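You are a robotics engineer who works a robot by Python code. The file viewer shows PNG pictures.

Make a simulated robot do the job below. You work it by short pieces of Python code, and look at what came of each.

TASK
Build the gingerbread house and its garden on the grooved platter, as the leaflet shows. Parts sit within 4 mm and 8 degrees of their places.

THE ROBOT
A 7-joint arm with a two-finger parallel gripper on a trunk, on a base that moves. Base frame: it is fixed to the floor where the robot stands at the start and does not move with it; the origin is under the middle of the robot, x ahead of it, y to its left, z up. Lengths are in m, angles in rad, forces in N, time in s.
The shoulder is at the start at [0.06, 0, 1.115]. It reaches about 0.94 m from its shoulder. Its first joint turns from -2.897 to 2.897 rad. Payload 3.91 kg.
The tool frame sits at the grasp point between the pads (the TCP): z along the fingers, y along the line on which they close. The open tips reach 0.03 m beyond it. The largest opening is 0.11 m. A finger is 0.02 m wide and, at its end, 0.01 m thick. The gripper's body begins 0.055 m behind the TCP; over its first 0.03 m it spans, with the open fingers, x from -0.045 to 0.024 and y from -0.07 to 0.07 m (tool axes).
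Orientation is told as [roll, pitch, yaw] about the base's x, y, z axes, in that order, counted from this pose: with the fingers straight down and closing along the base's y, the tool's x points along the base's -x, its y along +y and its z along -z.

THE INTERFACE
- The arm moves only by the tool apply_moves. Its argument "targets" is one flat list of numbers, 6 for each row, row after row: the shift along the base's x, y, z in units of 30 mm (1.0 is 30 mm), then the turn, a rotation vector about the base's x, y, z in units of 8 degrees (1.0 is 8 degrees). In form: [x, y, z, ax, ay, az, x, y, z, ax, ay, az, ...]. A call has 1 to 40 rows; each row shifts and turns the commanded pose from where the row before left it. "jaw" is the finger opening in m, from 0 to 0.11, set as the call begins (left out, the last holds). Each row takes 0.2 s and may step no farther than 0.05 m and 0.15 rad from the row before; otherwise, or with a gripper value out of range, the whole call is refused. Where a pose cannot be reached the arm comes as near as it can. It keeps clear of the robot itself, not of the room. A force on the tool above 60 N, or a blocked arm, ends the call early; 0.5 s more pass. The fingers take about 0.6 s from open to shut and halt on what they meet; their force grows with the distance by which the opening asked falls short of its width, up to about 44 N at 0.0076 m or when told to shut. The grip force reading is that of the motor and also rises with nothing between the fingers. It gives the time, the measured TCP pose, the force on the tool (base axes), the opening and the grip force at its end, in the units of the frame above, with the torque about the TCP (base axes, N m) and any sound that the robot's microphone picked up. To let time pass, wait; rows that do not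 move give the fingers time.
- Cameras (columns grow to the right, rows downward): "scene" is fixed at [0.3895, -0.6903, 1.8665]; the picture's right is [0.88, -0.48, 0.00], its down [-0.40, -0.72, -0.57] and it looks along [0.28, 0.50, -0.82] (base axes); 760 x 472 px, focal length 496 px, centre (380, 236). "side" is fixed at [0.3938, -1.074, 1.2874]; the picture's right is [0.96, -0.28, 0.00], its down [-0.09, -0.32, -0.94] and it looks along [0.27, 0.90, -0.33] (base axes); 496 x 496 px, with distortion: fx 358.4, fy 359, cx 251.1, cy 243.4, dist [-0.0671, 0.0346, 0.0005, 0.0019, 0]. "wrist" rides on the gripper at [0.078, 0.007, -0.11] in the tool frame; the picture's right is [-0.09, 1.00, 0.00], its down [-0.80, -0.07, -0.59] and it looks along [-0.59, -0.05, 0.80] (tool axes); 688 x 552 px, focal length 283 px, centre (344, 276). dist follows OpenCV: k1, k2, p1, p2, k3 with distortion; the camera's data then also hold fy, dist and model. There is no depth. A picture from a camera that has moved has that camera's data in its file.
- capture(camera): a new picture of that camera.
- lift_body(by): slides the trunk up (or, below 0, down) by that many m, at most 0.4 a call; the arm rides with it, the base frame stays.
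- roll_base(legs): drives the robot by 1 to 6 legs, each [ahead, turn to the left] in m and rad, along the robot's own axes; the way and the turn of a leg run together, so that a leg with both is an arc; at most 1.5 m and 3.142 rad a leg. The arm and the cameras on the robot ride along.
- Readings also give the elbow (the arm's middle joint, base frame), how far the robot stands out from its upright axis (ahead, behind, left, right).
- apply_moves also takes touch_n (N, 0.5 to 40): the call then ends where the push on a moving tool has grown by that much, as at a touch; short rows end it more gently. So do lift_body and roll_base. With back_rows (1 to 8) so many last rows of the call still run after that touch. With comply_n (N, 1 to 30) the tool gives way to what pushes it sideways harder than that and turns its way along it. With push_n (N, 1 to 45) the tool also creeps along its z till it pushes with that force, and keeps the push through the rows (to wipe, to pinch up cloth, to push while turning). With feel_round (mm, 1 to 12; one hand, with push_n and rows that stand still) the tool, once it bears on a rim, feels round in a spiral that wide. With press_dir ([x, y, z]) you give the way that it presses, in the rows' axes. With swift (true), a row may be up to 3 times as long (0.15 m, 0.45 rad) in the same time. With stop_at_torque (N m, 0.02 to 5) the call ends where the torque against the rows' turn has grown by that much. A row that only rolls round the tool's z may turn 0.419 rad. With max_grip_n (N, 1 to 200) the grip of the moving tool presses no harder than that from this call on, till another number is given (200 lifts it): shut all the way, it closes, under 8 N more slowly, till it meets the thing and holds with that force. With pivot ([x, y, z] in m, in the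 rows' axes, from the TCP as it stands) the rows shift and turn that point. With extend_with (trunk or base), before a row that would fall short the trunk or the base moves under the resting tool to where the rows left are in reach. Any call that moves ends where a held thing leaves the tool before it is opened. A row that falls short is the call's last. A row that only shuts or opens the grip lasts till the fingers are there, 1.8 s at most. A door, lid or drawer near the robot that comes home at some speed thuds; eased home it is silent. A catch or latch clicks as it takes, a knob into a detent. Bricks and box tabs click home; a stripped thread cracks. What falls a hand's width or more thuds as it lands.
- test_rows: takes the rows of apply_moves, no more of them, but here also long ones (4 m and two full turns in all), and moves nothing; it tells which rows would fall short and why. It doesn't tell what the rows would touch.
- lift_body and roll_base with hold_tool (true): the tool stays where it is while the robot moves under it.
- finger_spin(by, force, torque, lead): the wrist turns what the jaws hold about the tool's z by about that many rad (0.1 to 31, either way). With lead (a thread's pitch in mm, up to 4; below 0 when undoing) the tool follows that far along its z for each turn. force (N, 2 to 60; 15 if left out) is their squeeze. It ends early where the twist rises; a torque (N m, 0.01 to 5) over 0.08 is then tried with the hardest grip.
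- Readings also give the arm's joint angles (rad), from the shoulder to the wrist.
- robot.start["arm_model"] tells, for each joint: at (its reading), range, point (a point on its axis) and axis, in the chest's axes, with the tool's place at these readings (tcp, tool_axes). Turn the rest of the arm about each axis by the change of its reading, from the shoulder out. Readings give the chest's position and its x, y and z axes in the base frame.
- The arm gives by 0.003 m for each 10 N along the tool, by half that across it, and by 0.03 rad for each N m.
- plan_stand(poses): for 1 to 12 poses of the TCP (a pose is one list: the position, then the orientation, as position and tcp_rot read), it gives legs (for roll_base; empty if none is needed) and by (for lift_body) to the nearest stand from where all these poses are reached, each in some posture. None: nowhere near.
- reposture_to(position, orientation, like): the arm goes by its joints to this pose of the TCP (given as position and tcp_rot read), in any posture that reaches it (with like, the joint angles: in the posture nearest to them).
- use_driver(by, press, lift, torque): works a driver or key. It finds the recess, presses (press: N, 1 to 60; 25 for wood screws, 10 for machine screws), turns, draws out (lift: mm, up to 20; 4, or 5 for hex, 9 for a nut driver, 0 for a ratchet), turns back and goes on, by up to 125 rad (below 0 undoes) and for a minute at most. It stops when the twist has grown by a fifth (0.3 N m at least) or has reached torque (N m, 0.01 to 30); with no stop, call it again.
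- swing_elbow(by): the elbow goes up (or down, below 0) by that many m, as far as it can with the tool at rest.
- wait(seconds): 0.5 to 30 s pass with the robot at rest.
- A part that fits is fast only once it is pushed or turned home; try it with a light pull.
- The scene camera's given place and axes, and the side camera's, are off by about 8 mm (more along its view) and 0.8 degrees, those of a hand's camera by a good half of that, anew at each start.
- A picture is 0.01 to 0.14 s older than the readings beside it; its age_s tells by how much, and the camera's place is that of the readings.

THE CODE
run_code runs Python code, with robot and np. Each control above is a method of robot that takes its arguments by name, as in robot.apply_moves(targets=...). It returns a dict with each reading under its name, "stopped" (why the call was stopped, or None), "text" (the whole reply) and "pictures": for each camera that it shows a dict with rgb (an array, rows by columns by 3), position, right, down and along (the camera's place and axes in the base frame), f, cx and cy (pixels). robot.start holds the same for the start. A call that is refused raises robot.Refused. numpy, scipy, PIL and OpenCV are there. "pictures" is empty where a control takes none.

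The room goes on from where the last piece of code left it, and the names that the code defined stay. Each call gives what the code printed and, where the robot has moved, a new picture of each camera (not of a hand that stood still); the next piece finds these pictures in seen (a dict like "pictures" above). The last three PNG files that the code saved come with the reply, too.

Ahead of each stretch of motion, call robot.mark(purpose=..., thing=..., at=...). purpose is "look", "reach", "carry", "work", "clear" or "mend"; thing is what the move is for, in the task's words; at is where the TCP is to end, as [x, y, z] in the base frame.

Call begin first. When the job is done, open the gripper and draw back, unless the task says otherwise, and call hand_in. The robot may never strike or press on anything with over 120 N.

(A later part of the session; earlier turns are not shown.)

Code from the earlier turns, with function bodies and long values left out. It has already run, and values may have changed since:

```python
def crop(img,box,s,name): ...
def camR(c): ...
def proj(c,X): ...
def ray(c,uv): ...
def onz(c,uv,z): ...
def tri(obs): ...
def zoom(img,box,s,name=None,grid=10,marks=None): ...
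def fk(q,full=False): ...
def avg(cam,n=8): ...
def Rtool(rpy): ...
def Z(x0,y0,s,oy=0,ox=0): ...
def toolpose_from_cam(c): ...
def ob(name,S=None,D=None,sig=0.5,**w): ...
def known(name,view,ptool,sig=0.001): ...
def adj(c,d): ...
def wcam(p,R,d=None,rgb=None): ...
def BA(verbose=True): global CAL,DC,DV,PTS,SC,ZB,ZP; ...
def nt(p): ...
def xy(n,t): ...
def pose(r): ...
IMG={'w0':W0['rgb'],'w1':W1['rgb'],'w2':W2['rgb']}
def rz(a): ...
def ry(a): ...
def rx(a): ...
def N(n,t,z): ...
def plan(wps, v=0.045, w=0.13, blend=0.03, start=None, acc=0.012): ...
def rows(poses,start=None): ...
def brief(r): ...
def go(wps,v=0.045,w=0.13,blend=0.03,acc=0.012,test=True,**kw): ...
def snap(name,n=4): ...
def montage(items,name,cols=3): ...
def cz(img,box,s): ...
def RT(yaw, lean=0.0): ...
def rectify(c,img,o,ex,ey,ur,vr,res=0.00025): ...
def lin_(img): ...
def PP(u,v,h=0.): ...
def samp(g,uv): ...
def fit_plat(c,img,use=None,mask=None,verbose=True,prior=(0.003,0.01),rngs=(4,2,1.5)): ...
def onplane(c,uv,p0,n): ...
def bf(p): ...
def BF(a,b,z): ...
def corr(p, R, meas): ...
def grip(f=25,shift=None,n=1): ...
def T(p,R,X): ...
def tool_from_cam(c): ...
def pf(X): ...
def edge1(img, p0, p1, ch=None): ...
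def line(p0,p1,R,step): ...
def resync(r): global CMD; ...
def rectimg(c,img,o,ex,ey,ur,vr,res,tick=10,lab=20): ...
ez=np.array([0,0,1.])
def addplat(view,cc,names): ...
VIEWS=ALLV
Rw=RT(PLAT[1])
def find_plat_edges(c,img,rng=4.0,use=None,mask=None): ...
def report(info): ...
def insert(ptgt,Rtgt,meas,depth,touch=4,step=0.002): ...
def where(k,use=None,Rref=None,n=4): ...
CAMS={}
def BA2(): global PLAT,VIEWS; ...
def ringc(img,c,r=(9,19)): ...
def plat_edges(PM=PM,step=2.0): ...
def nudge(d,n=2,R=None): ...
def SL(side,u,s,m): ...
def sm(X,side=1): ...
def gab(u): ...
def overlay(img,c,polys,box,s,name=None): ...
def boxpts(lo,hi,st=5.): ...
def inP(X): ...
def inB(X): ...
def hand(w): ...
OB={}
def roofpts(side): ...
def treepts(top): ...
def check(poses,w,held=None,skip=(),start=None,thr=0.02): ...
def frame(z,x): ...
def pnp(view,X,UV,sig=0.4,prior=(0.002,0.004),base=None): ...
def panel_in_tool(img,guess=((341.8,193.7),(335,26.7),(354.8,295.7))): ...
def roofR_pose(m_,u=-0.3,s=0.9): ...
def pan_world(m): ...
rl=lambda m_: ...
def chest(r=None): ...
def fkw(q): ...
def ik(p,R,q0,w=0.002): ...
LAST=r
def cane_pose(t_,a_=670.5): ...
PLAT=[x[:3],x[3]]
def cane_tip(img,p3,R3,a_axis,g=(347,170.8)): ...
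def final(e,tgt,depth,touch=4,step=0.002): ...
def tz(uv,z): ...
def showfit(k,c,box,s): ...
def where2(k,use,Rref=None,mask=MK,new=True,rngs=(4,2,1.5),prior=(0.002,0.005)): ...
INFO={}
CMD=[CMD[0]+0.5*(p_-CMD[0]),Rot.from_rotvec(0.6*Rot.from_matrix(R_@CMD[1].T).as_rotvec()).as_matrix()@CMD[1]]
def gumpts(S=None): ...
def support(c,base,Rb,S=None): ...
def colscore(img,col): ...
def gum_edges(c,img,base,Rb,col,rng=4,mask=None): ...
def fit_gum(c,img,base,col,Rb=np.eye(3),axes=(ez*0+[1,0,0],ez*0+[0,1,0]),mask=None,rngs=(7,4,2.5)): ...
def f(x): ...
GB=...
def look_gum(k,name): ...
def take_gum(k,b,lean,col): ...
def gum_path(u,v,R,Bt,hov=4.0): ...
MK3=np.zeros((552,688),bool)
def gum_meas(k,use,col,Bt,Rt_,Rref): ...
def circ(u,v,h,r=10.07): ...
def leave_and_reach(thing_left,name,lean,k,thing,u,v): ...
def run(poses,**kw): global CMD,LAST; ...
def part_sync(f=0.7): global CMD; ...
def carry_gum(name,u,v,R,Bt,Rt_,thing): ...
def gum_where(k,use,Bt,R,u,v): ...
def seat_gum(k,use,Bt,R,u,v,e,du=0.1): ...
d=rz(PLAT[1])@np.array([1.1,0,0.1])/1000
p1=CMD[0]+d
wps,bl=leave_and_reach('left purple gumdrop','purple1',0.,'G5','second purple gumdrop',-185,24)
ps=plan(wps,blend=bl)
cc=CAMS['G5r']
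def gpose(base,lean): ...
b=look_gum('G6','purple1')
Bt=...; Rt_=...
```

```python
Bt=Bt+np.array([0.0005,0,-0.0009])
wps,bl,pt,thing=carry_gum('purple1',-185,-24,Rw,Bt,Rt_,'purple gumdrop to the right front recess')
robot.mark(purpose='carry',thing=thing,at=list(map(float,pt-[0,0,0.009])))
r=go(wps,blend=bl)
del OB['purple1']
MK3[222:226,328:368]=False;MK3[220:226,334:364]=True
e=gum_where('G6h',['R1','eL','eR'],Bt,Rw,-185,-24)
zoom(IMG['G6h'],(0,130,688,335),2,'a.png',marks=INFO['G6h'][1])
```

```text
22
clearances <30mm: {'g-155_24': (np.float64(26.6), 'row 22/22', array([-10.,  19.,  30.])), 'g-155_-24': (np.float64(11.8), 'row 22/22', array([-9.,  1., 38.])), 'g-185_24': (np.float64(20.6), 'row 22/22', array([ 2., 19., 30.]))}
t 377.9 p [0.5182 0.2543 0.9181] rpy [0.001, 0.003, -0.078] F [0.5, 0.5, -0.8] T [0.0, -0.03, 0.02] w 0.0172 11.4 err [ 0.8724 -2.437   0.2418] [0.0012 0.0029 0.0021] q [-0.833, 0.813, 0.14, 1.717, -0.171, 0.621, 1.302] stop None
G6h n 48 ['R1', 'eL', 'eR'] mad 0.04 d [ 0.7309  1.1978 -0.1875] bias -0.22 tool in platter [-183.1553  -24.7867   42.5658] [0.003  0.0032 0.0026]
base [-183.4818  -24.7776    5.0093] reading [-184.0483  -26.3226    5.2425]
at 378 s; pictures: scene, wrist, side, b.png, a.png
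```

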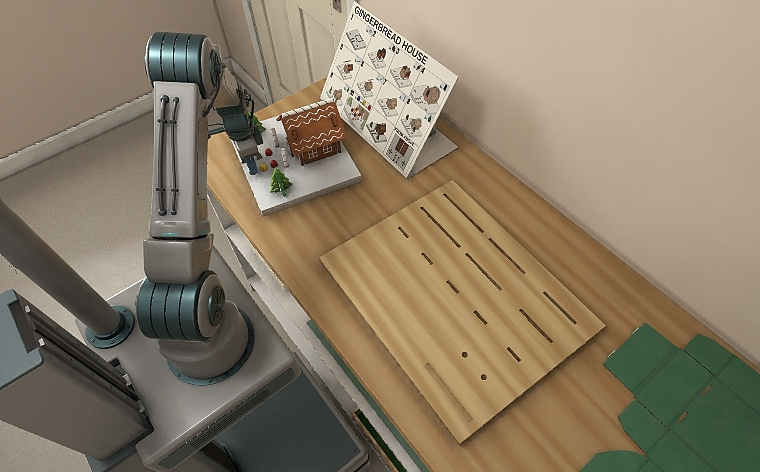

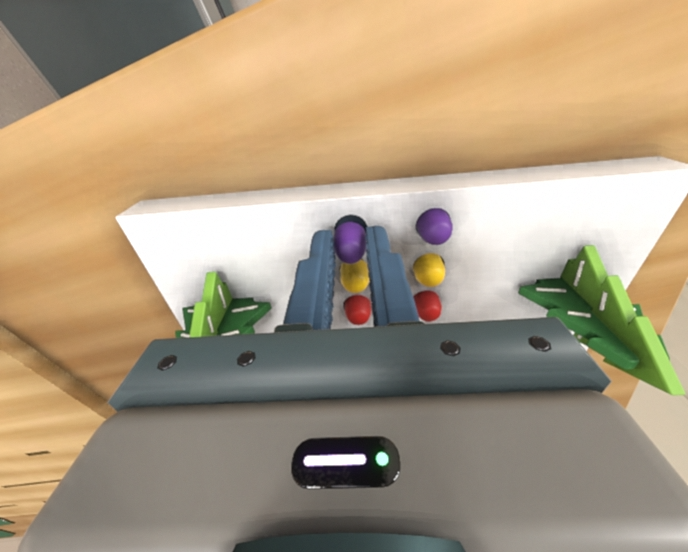

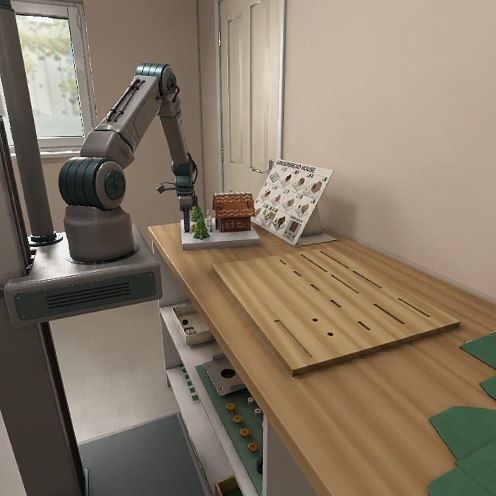

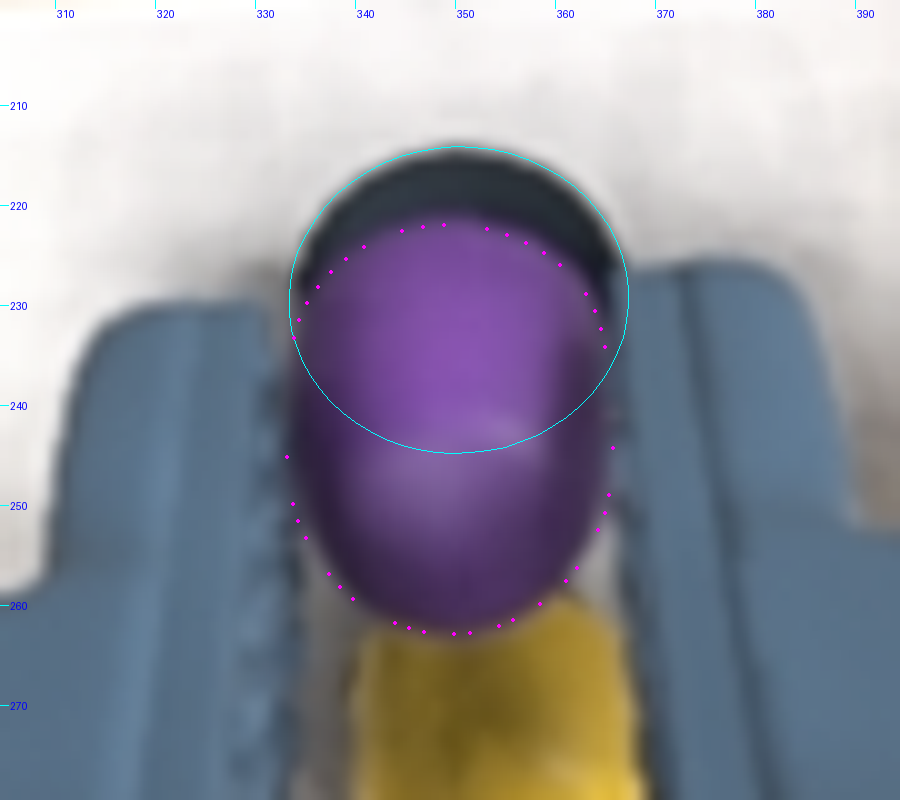

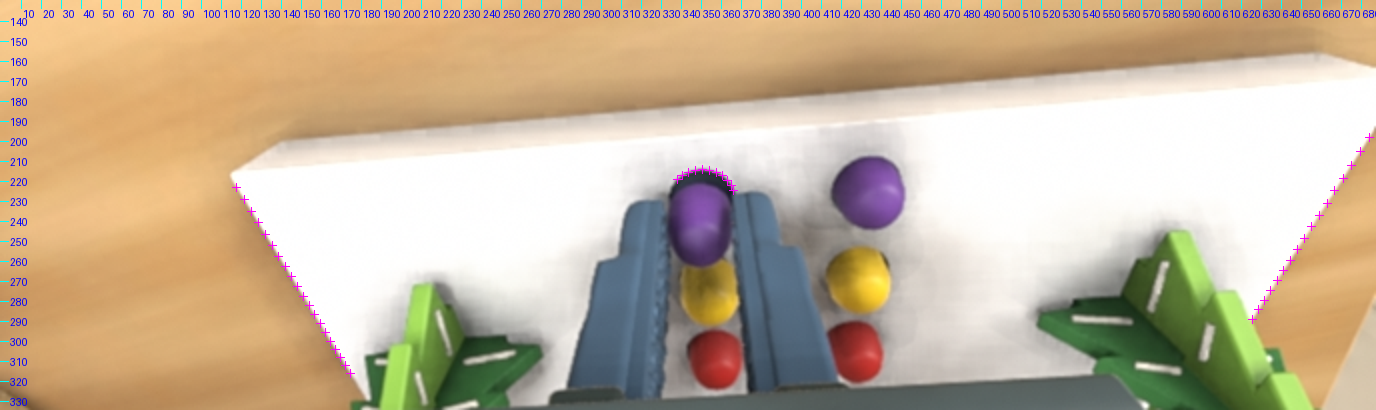

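```python
r=final(e,(-184.3,-24.1),e[2]/1000+0.0052,touch=3.5,step=0.0015)
e=gum_where('G6j',['R1','eL','eR'],Bt,Rw,-185,-24)
```

```text
t 379.5 p [0.5164 0.2582 0.913 ] rpy [0.001, 0.003, -0.078] F [-0.3, 0.1, 0.2] T [0.01, 0.0, -0.02] w 0.0172 11.2 err [-0.1661  0.7222  0.    ] [0.0012 0.0029 0.0021] q [-0.84, 0.826, 0.138, 1.712, -0.171, 0.613, 1.307] stop stopped in row 6: the force on the tool changed by as much as was asked; the commanded pose now lies on the row's line, as far along as the tool got
   ["stopped in row 6: the force on the tool changed by as much as was asked; the commanded pose now lies on the row's line, as far along as the tool got"]
G6j n 34 ['eL', 'eR'] mad 0.05 d [-0.0112 -0.1395 -0.6277] bias -0.01 tool in platter [-185.9641  -22.7152   36.9873] [0.0009 0.004  0.002 ]
base [-186.3138  -22.7867   -0.5689] reading [-186.154   -22.5788    0.1425]
at 380 s; pictures: scene, wrist, side, b.png
```

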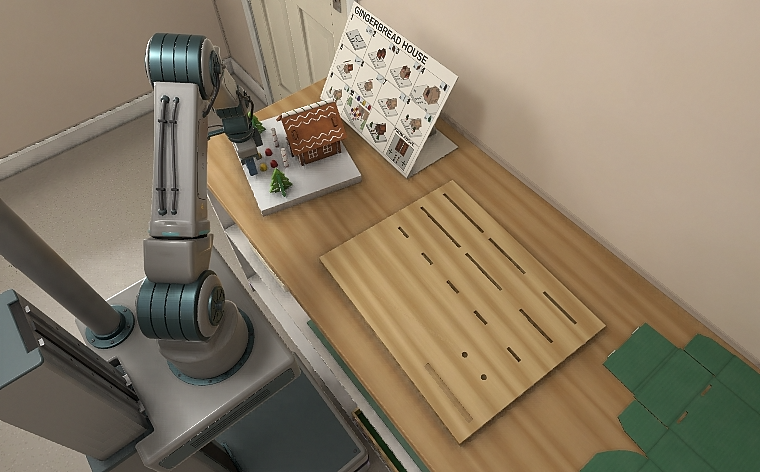

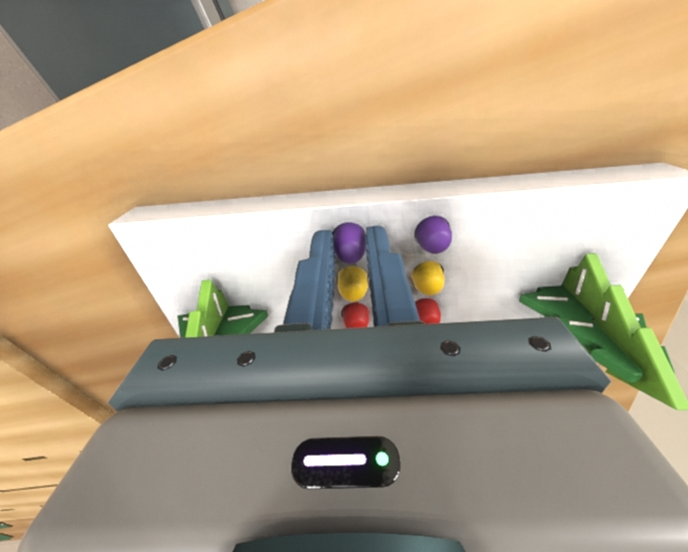

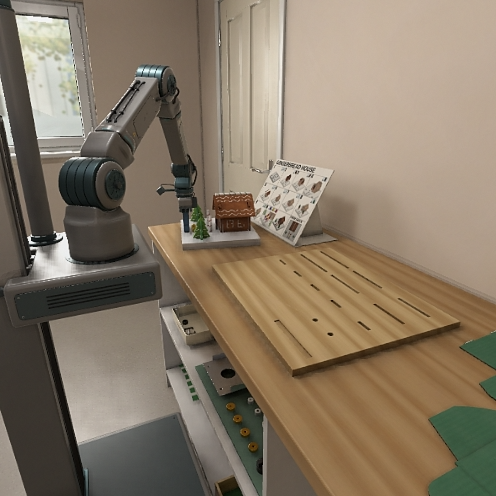

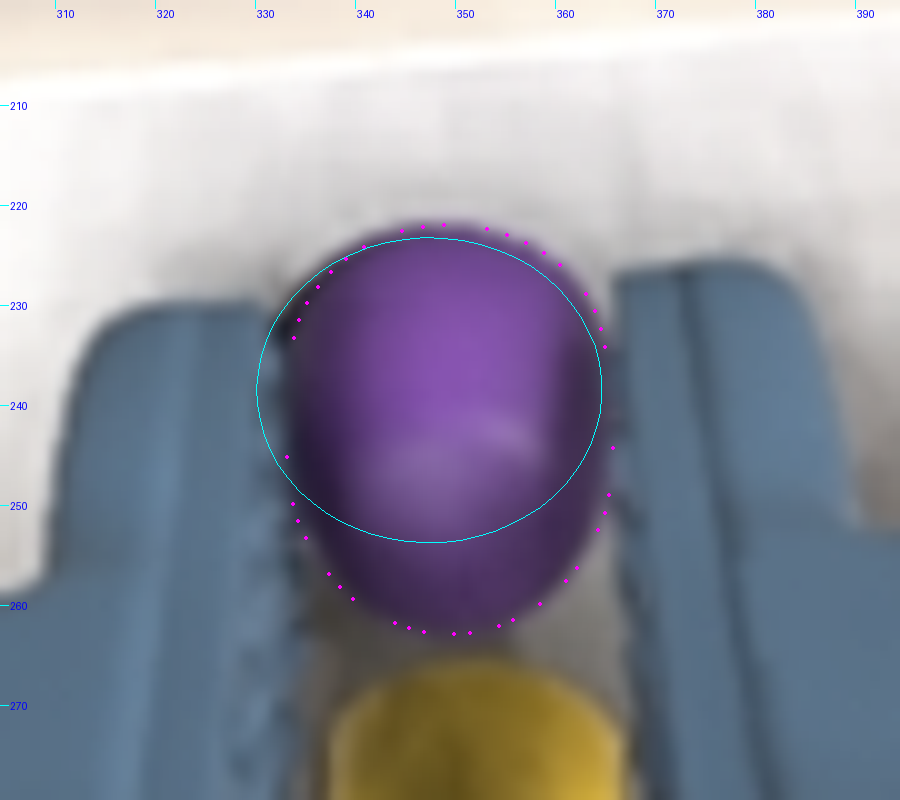

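```python
d=rz(PLAT[1])@np.array([1.4,-1.0,0.3])/1000;p1=CMD[0]+d
r=run([(p1,CMD[1])]*2+line(p1,p1-[0,0,0.0055],CMD[1],0.0014),touch_n=3.5)
e=gum_where('G6k',['eL','eR'],Bt,Rw,-185,-24)
```

```text
t 381.5 p [0.5179 0.2558 0.9081] rpy [0.001, 0.003, -0.078] F [-0.4, 0.6, 0.2] T [0.0, 0.0, 0.01] w 0.0172 11.1 err [ 0.0183 -0.5691  0.    ] [0.0012 0.0029 0.0021] q [-0.838, 0.833, 0.136, 1.716, -0.171, 0.604, 1.304] stop stopped in row 6: the force on the tool changed by as much as was asked; the commanded pose now lies on the row's line, as far along as the tool got
   ["stopped in row 6: the force on the tool changed by as much as was asked; the commanded pose now lies on the row's line, as far along as the tool got"]
G6k n 29 ['eL', 'eR'] mad 0.03 d [0.0236 0.2976 0.2416] bias -0.0 tool in platter [-184.2395  -24.4056   32.9776] [0.0019 0.0036 0.0024]
base [-184.5766  -24.4372   -4.5788] reading [-184.4671  -24.8514   -4.7575]
at 381 s; pictures: scene, wrist, side, b.png
```

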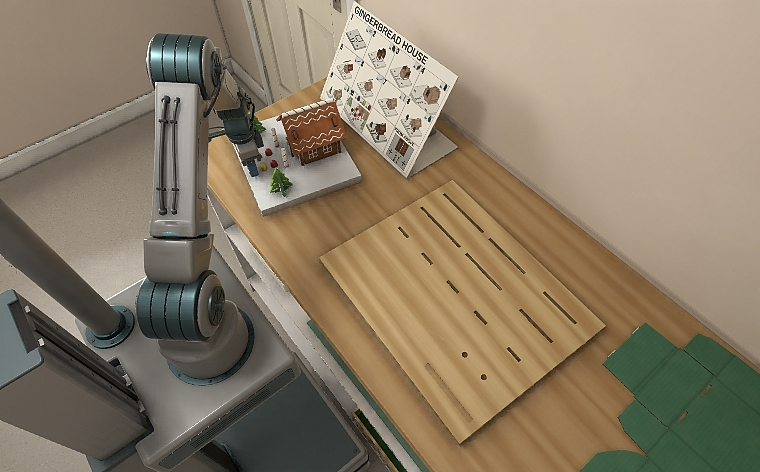

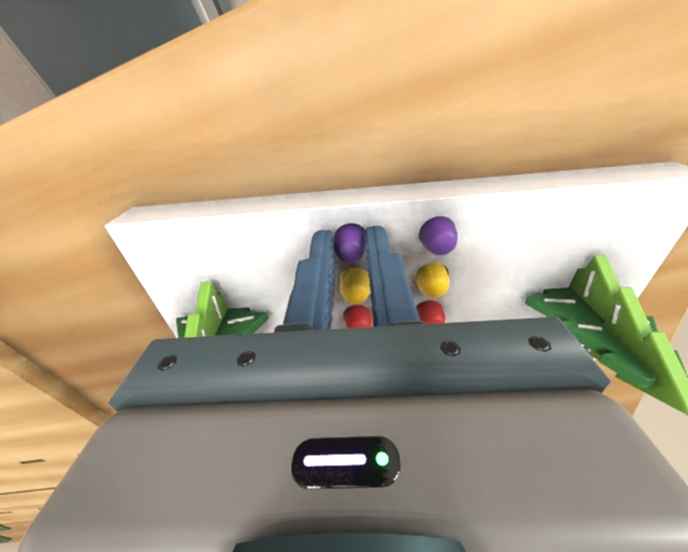

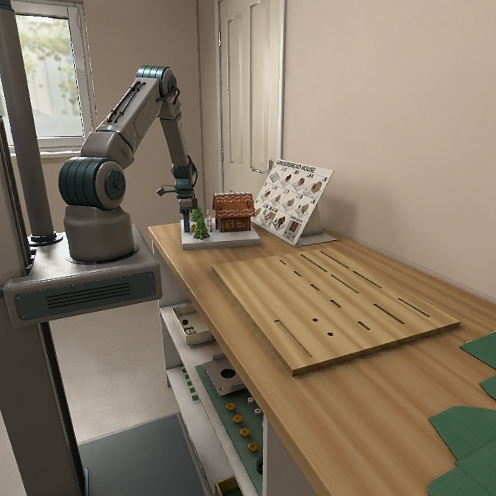

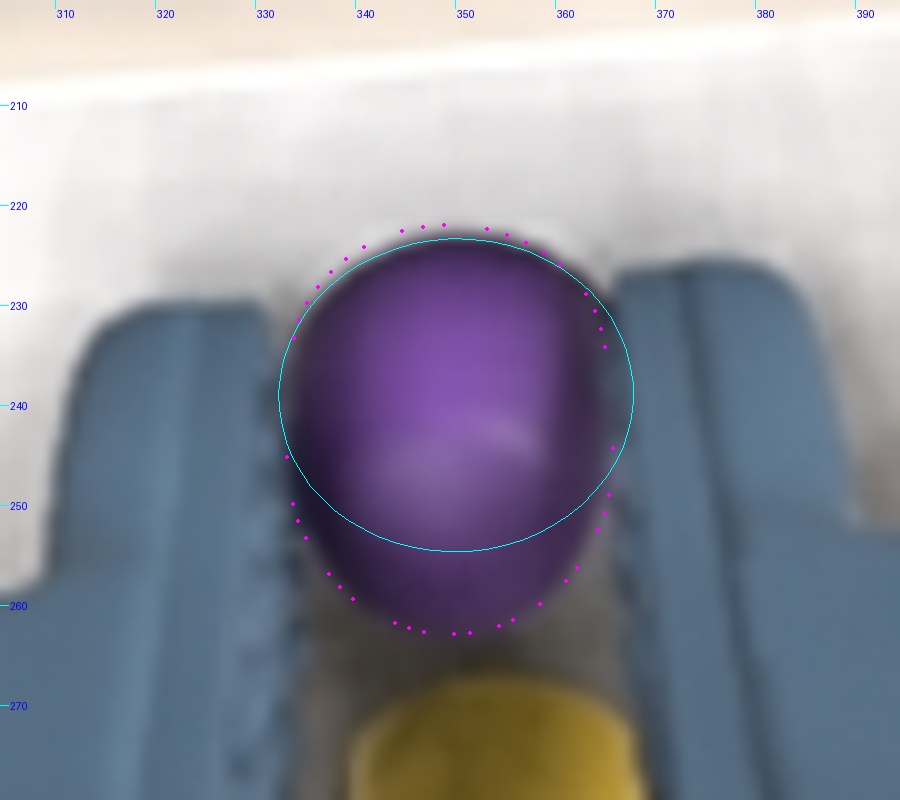

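```python
p0=CMD[0].copy();q=pf(p0)[0];pe=PP(-235,-24,240);Re=RT(PLAT[1],np.radians(20))
robot.mark(purpose='clear',thing='finished gingerbread house and garden',at=list(map(float,pe)))
r=run([(CMD[0],CMD[1])]*2,jaw=0.032)
snap('G6r')
OB['g-185_-24']=inP(gumpts()*1000+[-185,-24,-4])
wps=[(p0+[0,0,0.08],CMD[1]),(pe,Re)]
ps=plan(wps,blend=[0.035,0]);check(ps,40,thr=0.025,skip=['platter'])
r=go(wps,blend=[0.035,0],jaw=0.04)
snap('F',8)
s=avg('scene',16);d=avg('side',16)
zoom(IMG['G6r'],(305,200,470,330),6,'c.png')
zoom(IMG['F'],(140,40,560,335),4,'a.png')
montage([zoom(s['rgb'],(220,90,375,225),6,grid=0),zoom(d['rgb'],(170,175,275,260),9,grid=0)],'b.png',2)
```

```text
t 382.2 p [0.518  0.256  0.9078] rpy [0.001, 0.003, -0.078] F [-0.1, -0.2, 0.3] T [0.03, 0.02, 0.02] w 0.0322 0.1 err [ 0.1183 -0.3691 -0.3   ] [0.0012 0.0029 0.0021] q [-0.838, 0.833, 0.136, 1.716, -0.171, 0.604, 1.304] stop None
   ['mean force: [-0.31, 0.44, 0.35]']
clearances <25mm: {'g-155_24': (np.float64(17.4), 'row 1/9', array([-10.,  30.,  30.])), 'g-155_-24': (np.float64(18.5), 'row 1/9', array([-10.,  20.,  30.])), 'g-185_24': (np.float64(9.3), 'row 1/9', array([ 2., 30., 30.])), 'g-185_-24': (np.float64(10.8), 'row 1/9', array([ 2., 20., 30.]))}
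t 384.4 p [0.466  0.2593 1.1149] rpy [0.001, -0.346, -0.08] F [0.0, 0.2, -0.2] T [-0.02, -0.02, -0.02] w 0.0403 0.0 err [-1.2842 -1.3536 -0.4009] [0.0012 0.003  0.0003] q [-1.178, 0.428, -0.021, 1.768, -0.419, 0.923, 1.646] stop None
at 384 s; pictures: scene, wrist, side, c.png, a.png, b.png
```

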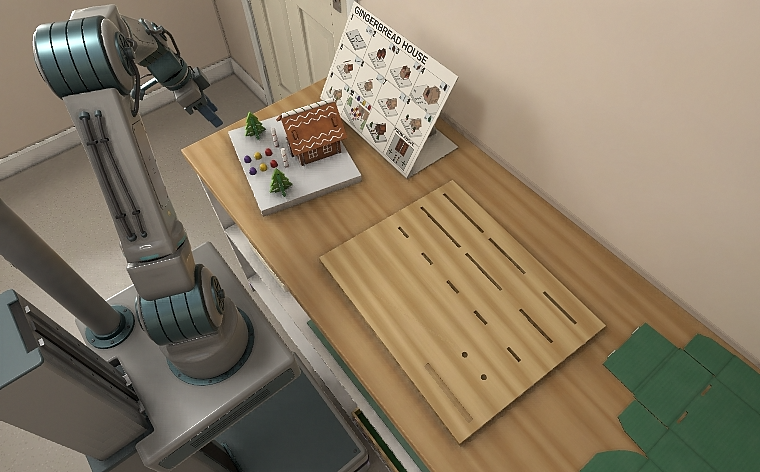

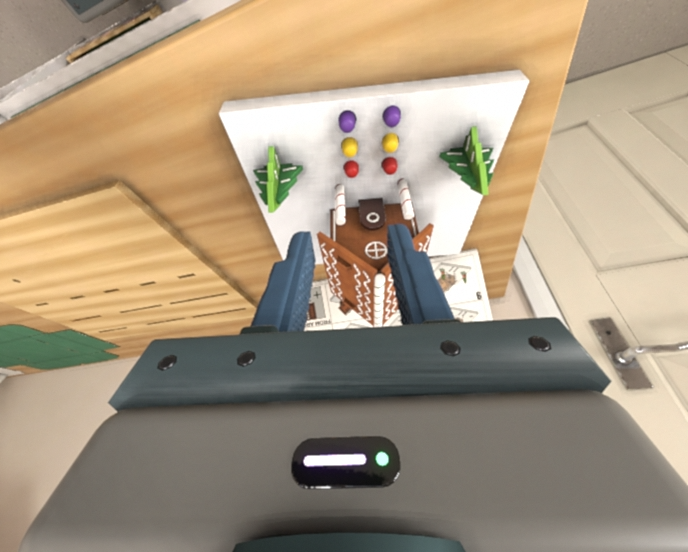

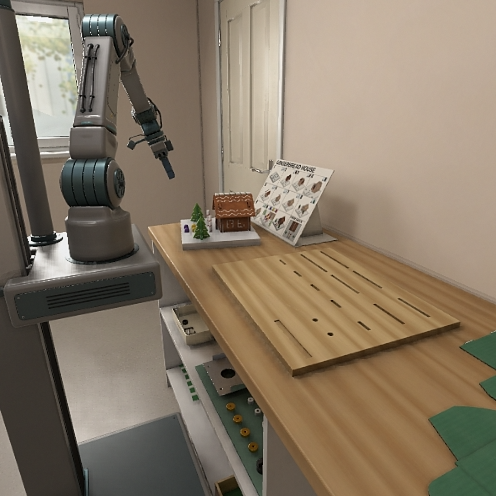

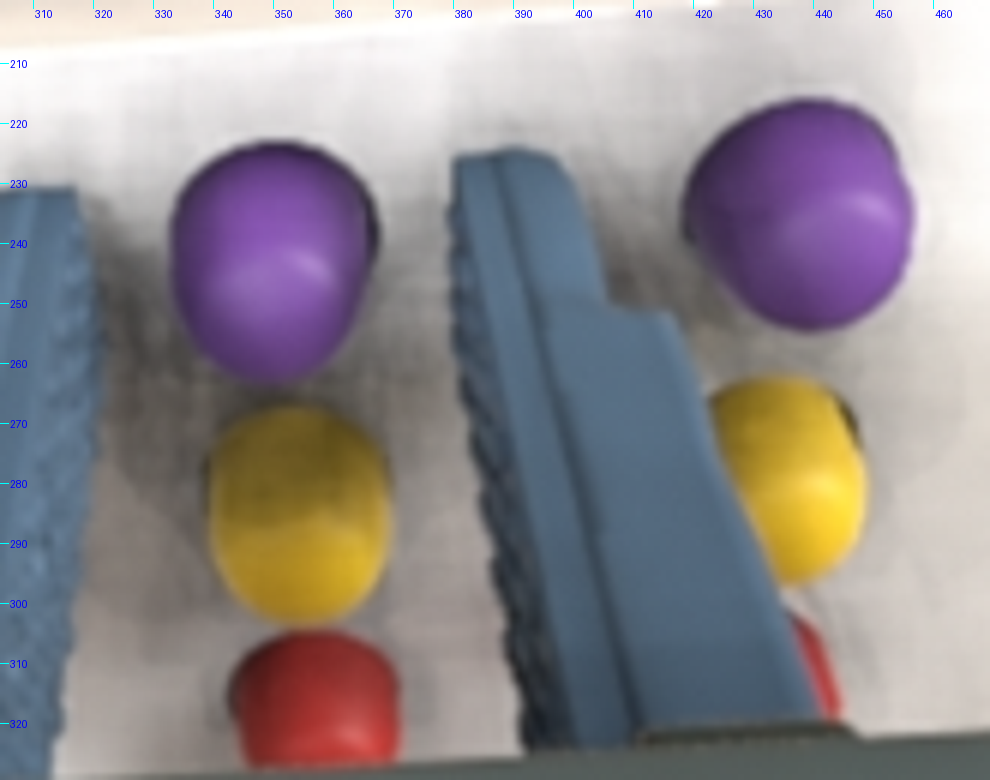

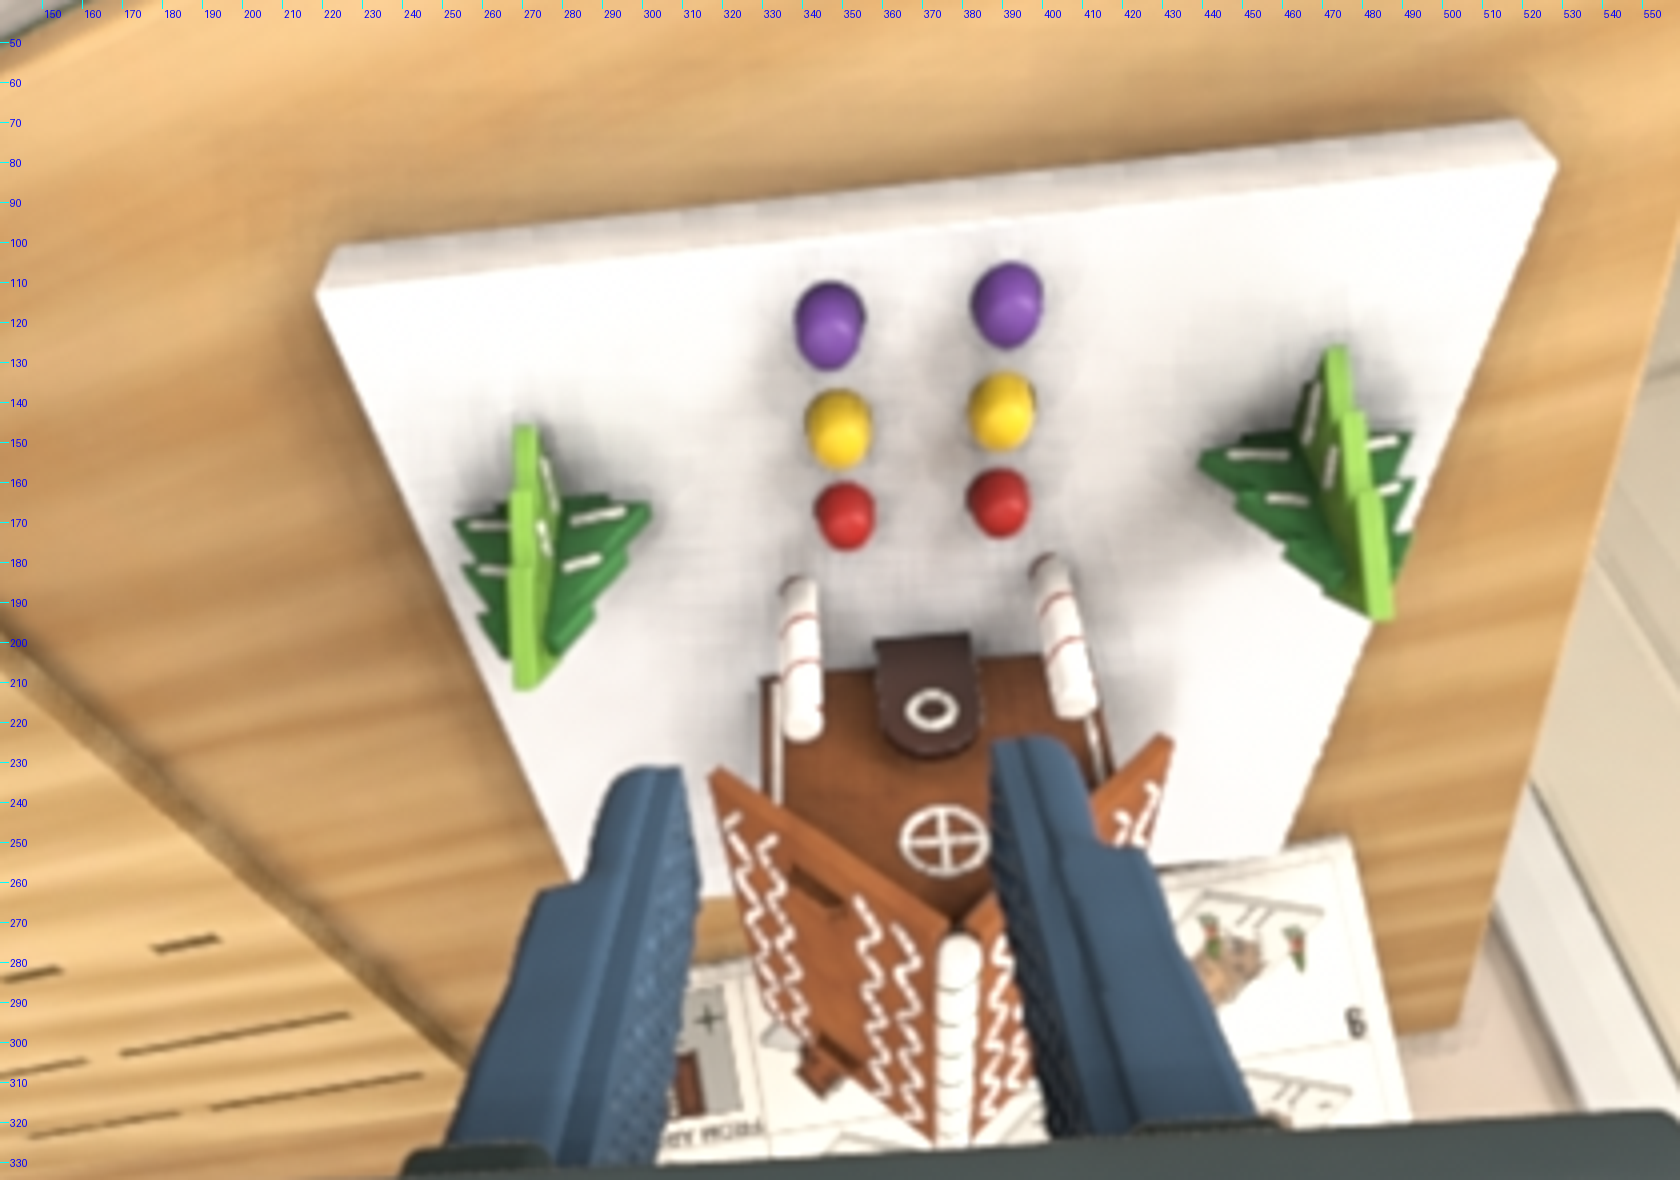

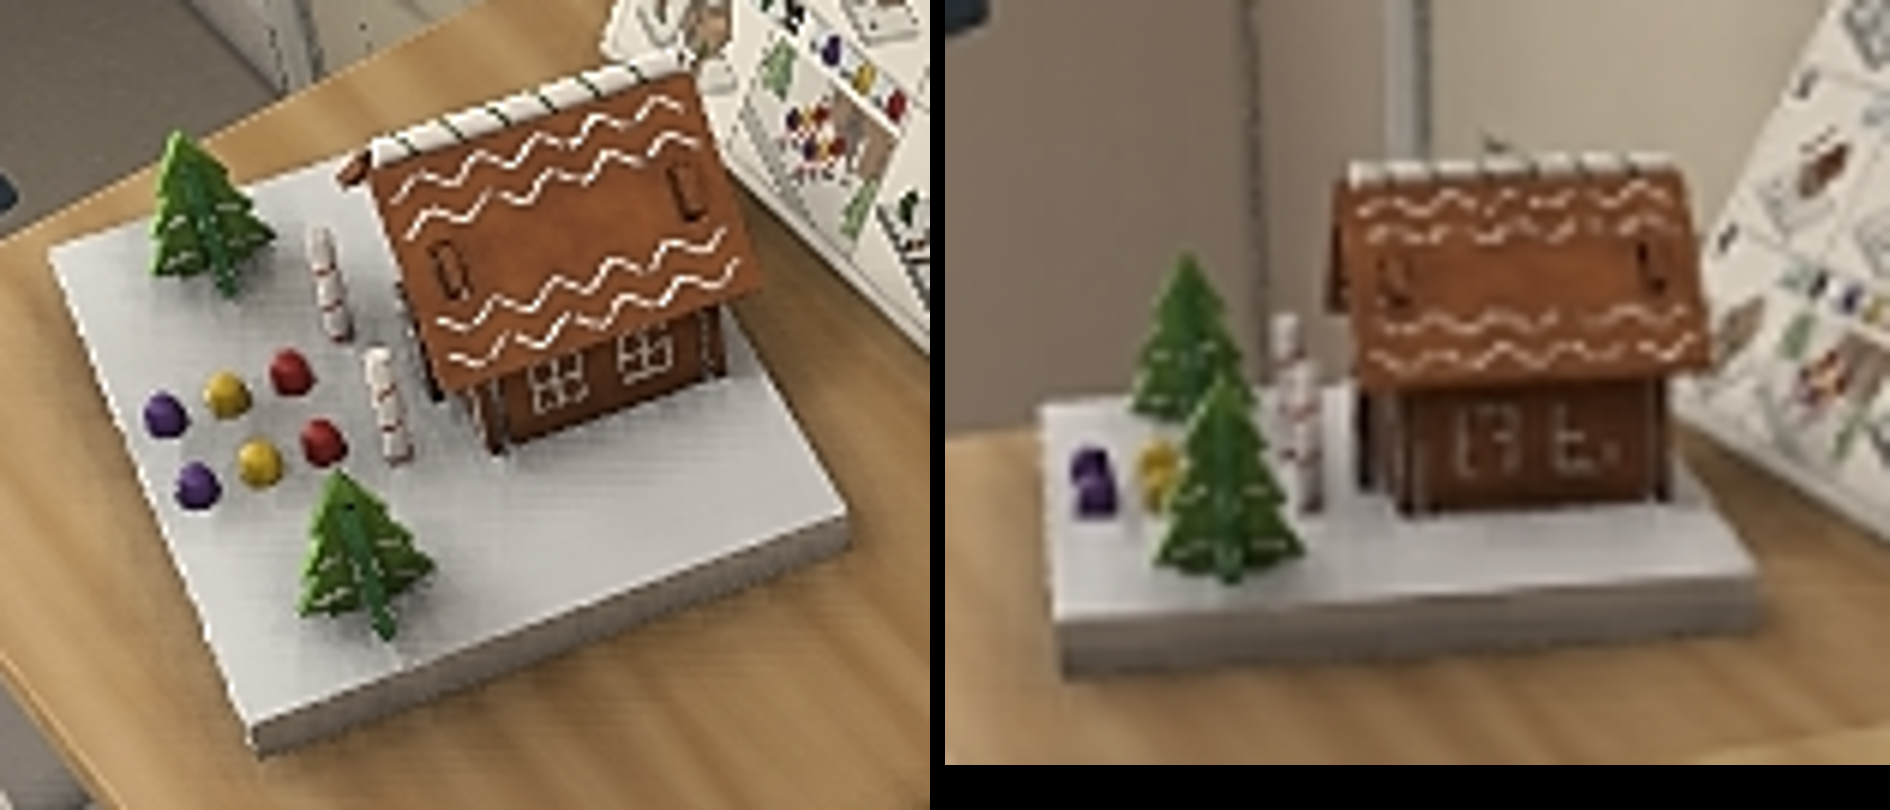

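```python
mk=np.zeros((552,688),bool);mk[180:335,250:460]=True
m=where2('F',['eL','eR'],Re,mask=mk,new=False);cc=CAMS['F']
mks=[support(cc,PP(u,v,-4.5),np.eye(3))[1][::3] for u in(-125,-155,-185) for v in(24,-24)]
pts=[(-135,115,80.5),(-135,-115,80.5),(-95,42,64),(-95,-42,64),(-95,42,0),(-95,-42,0),(-166,115,6),(-166,-115,6),(-138,84,6),(-138,-84,6),(-138,146,6),(-138,-146,6),(-75,0,133)]
zoom(IMG['F'],(230,90,520,300),6,'a.png',marks=np.r_[np.concatenate(mks),proj(cc,inP(pts))])
```

```text
F n 81 ['eL', 'eR'] mad 0.06 d [ 0.0123  0.154  -0.9073] bias -0.06 tool in platter [-236.2684  -25.1949  238.5418] [0.0015 0.0043 0.0011]
at 384 s; pictures: a.png
```

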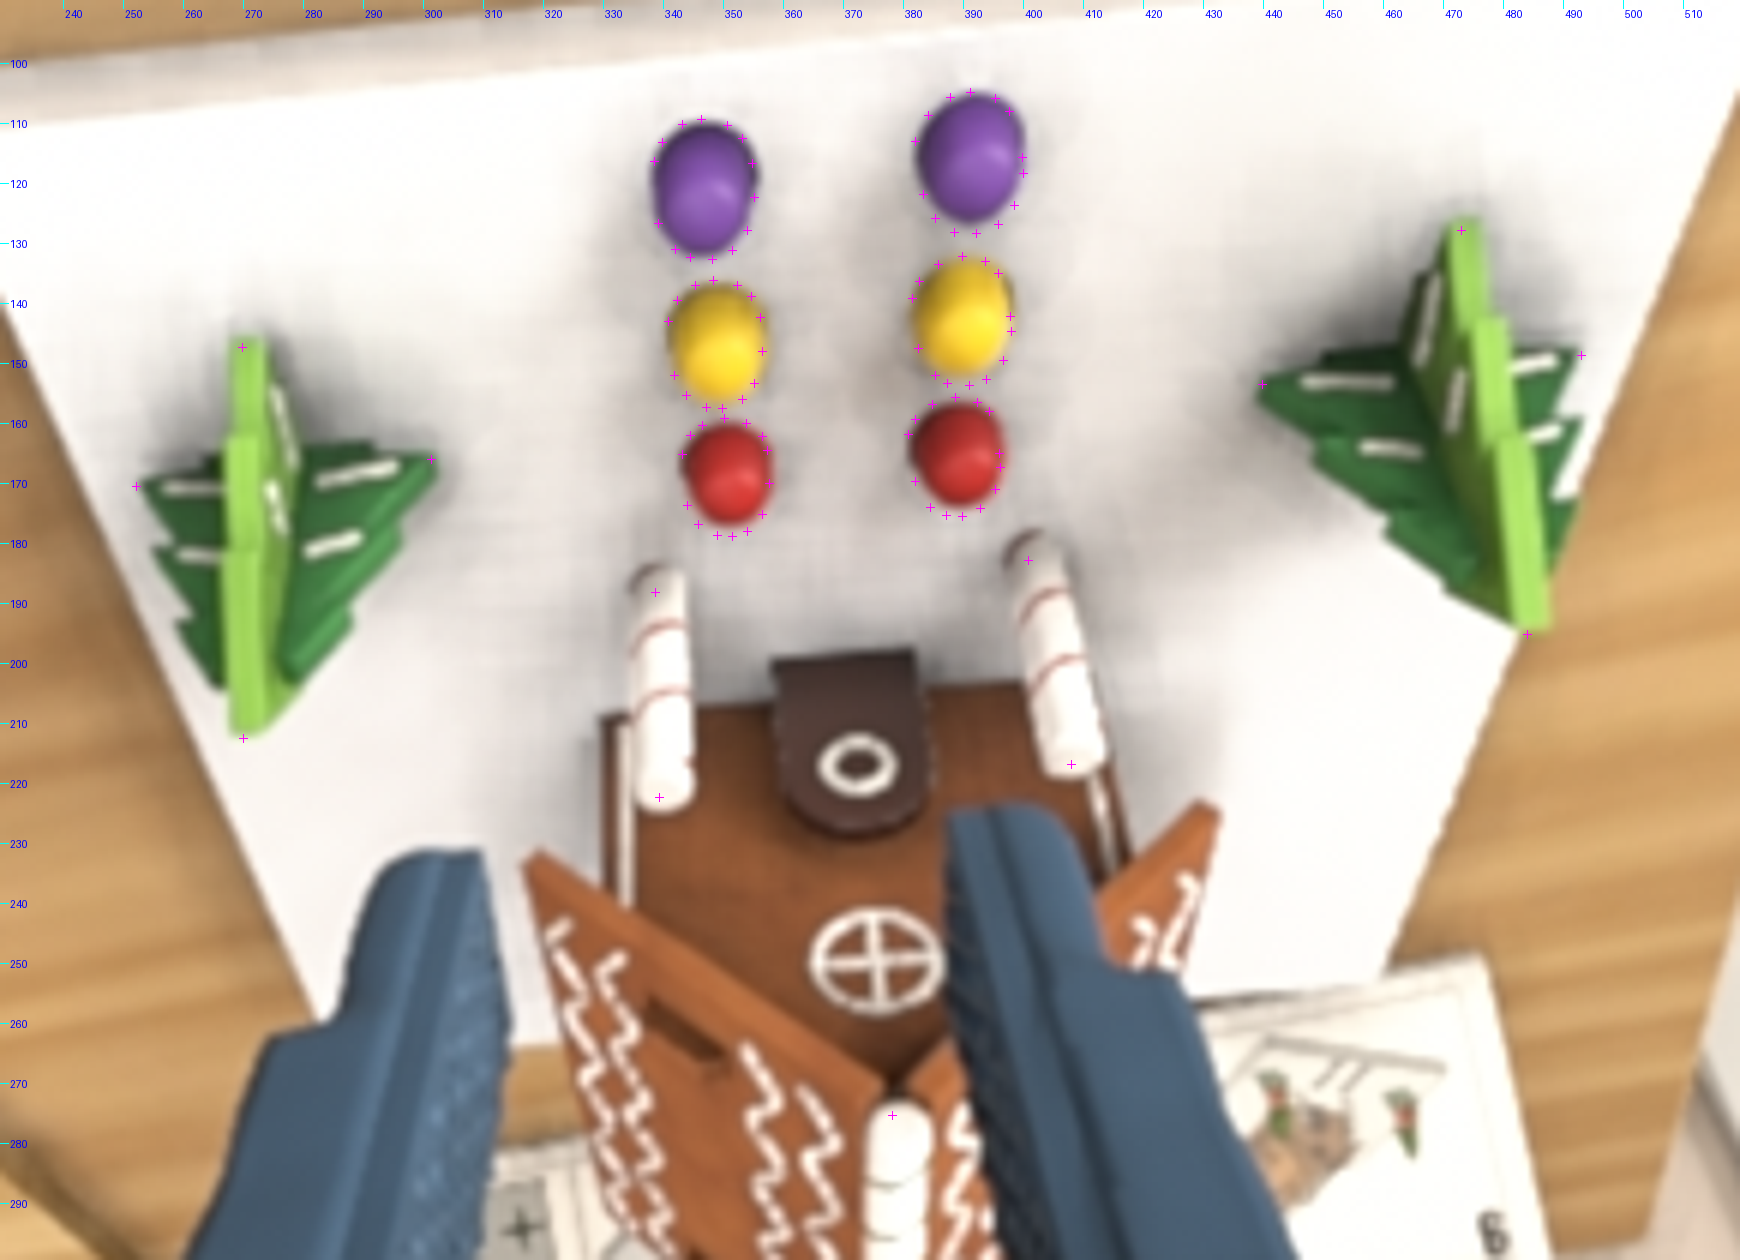

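Request:
hand_in()

```text
Handed in.
```

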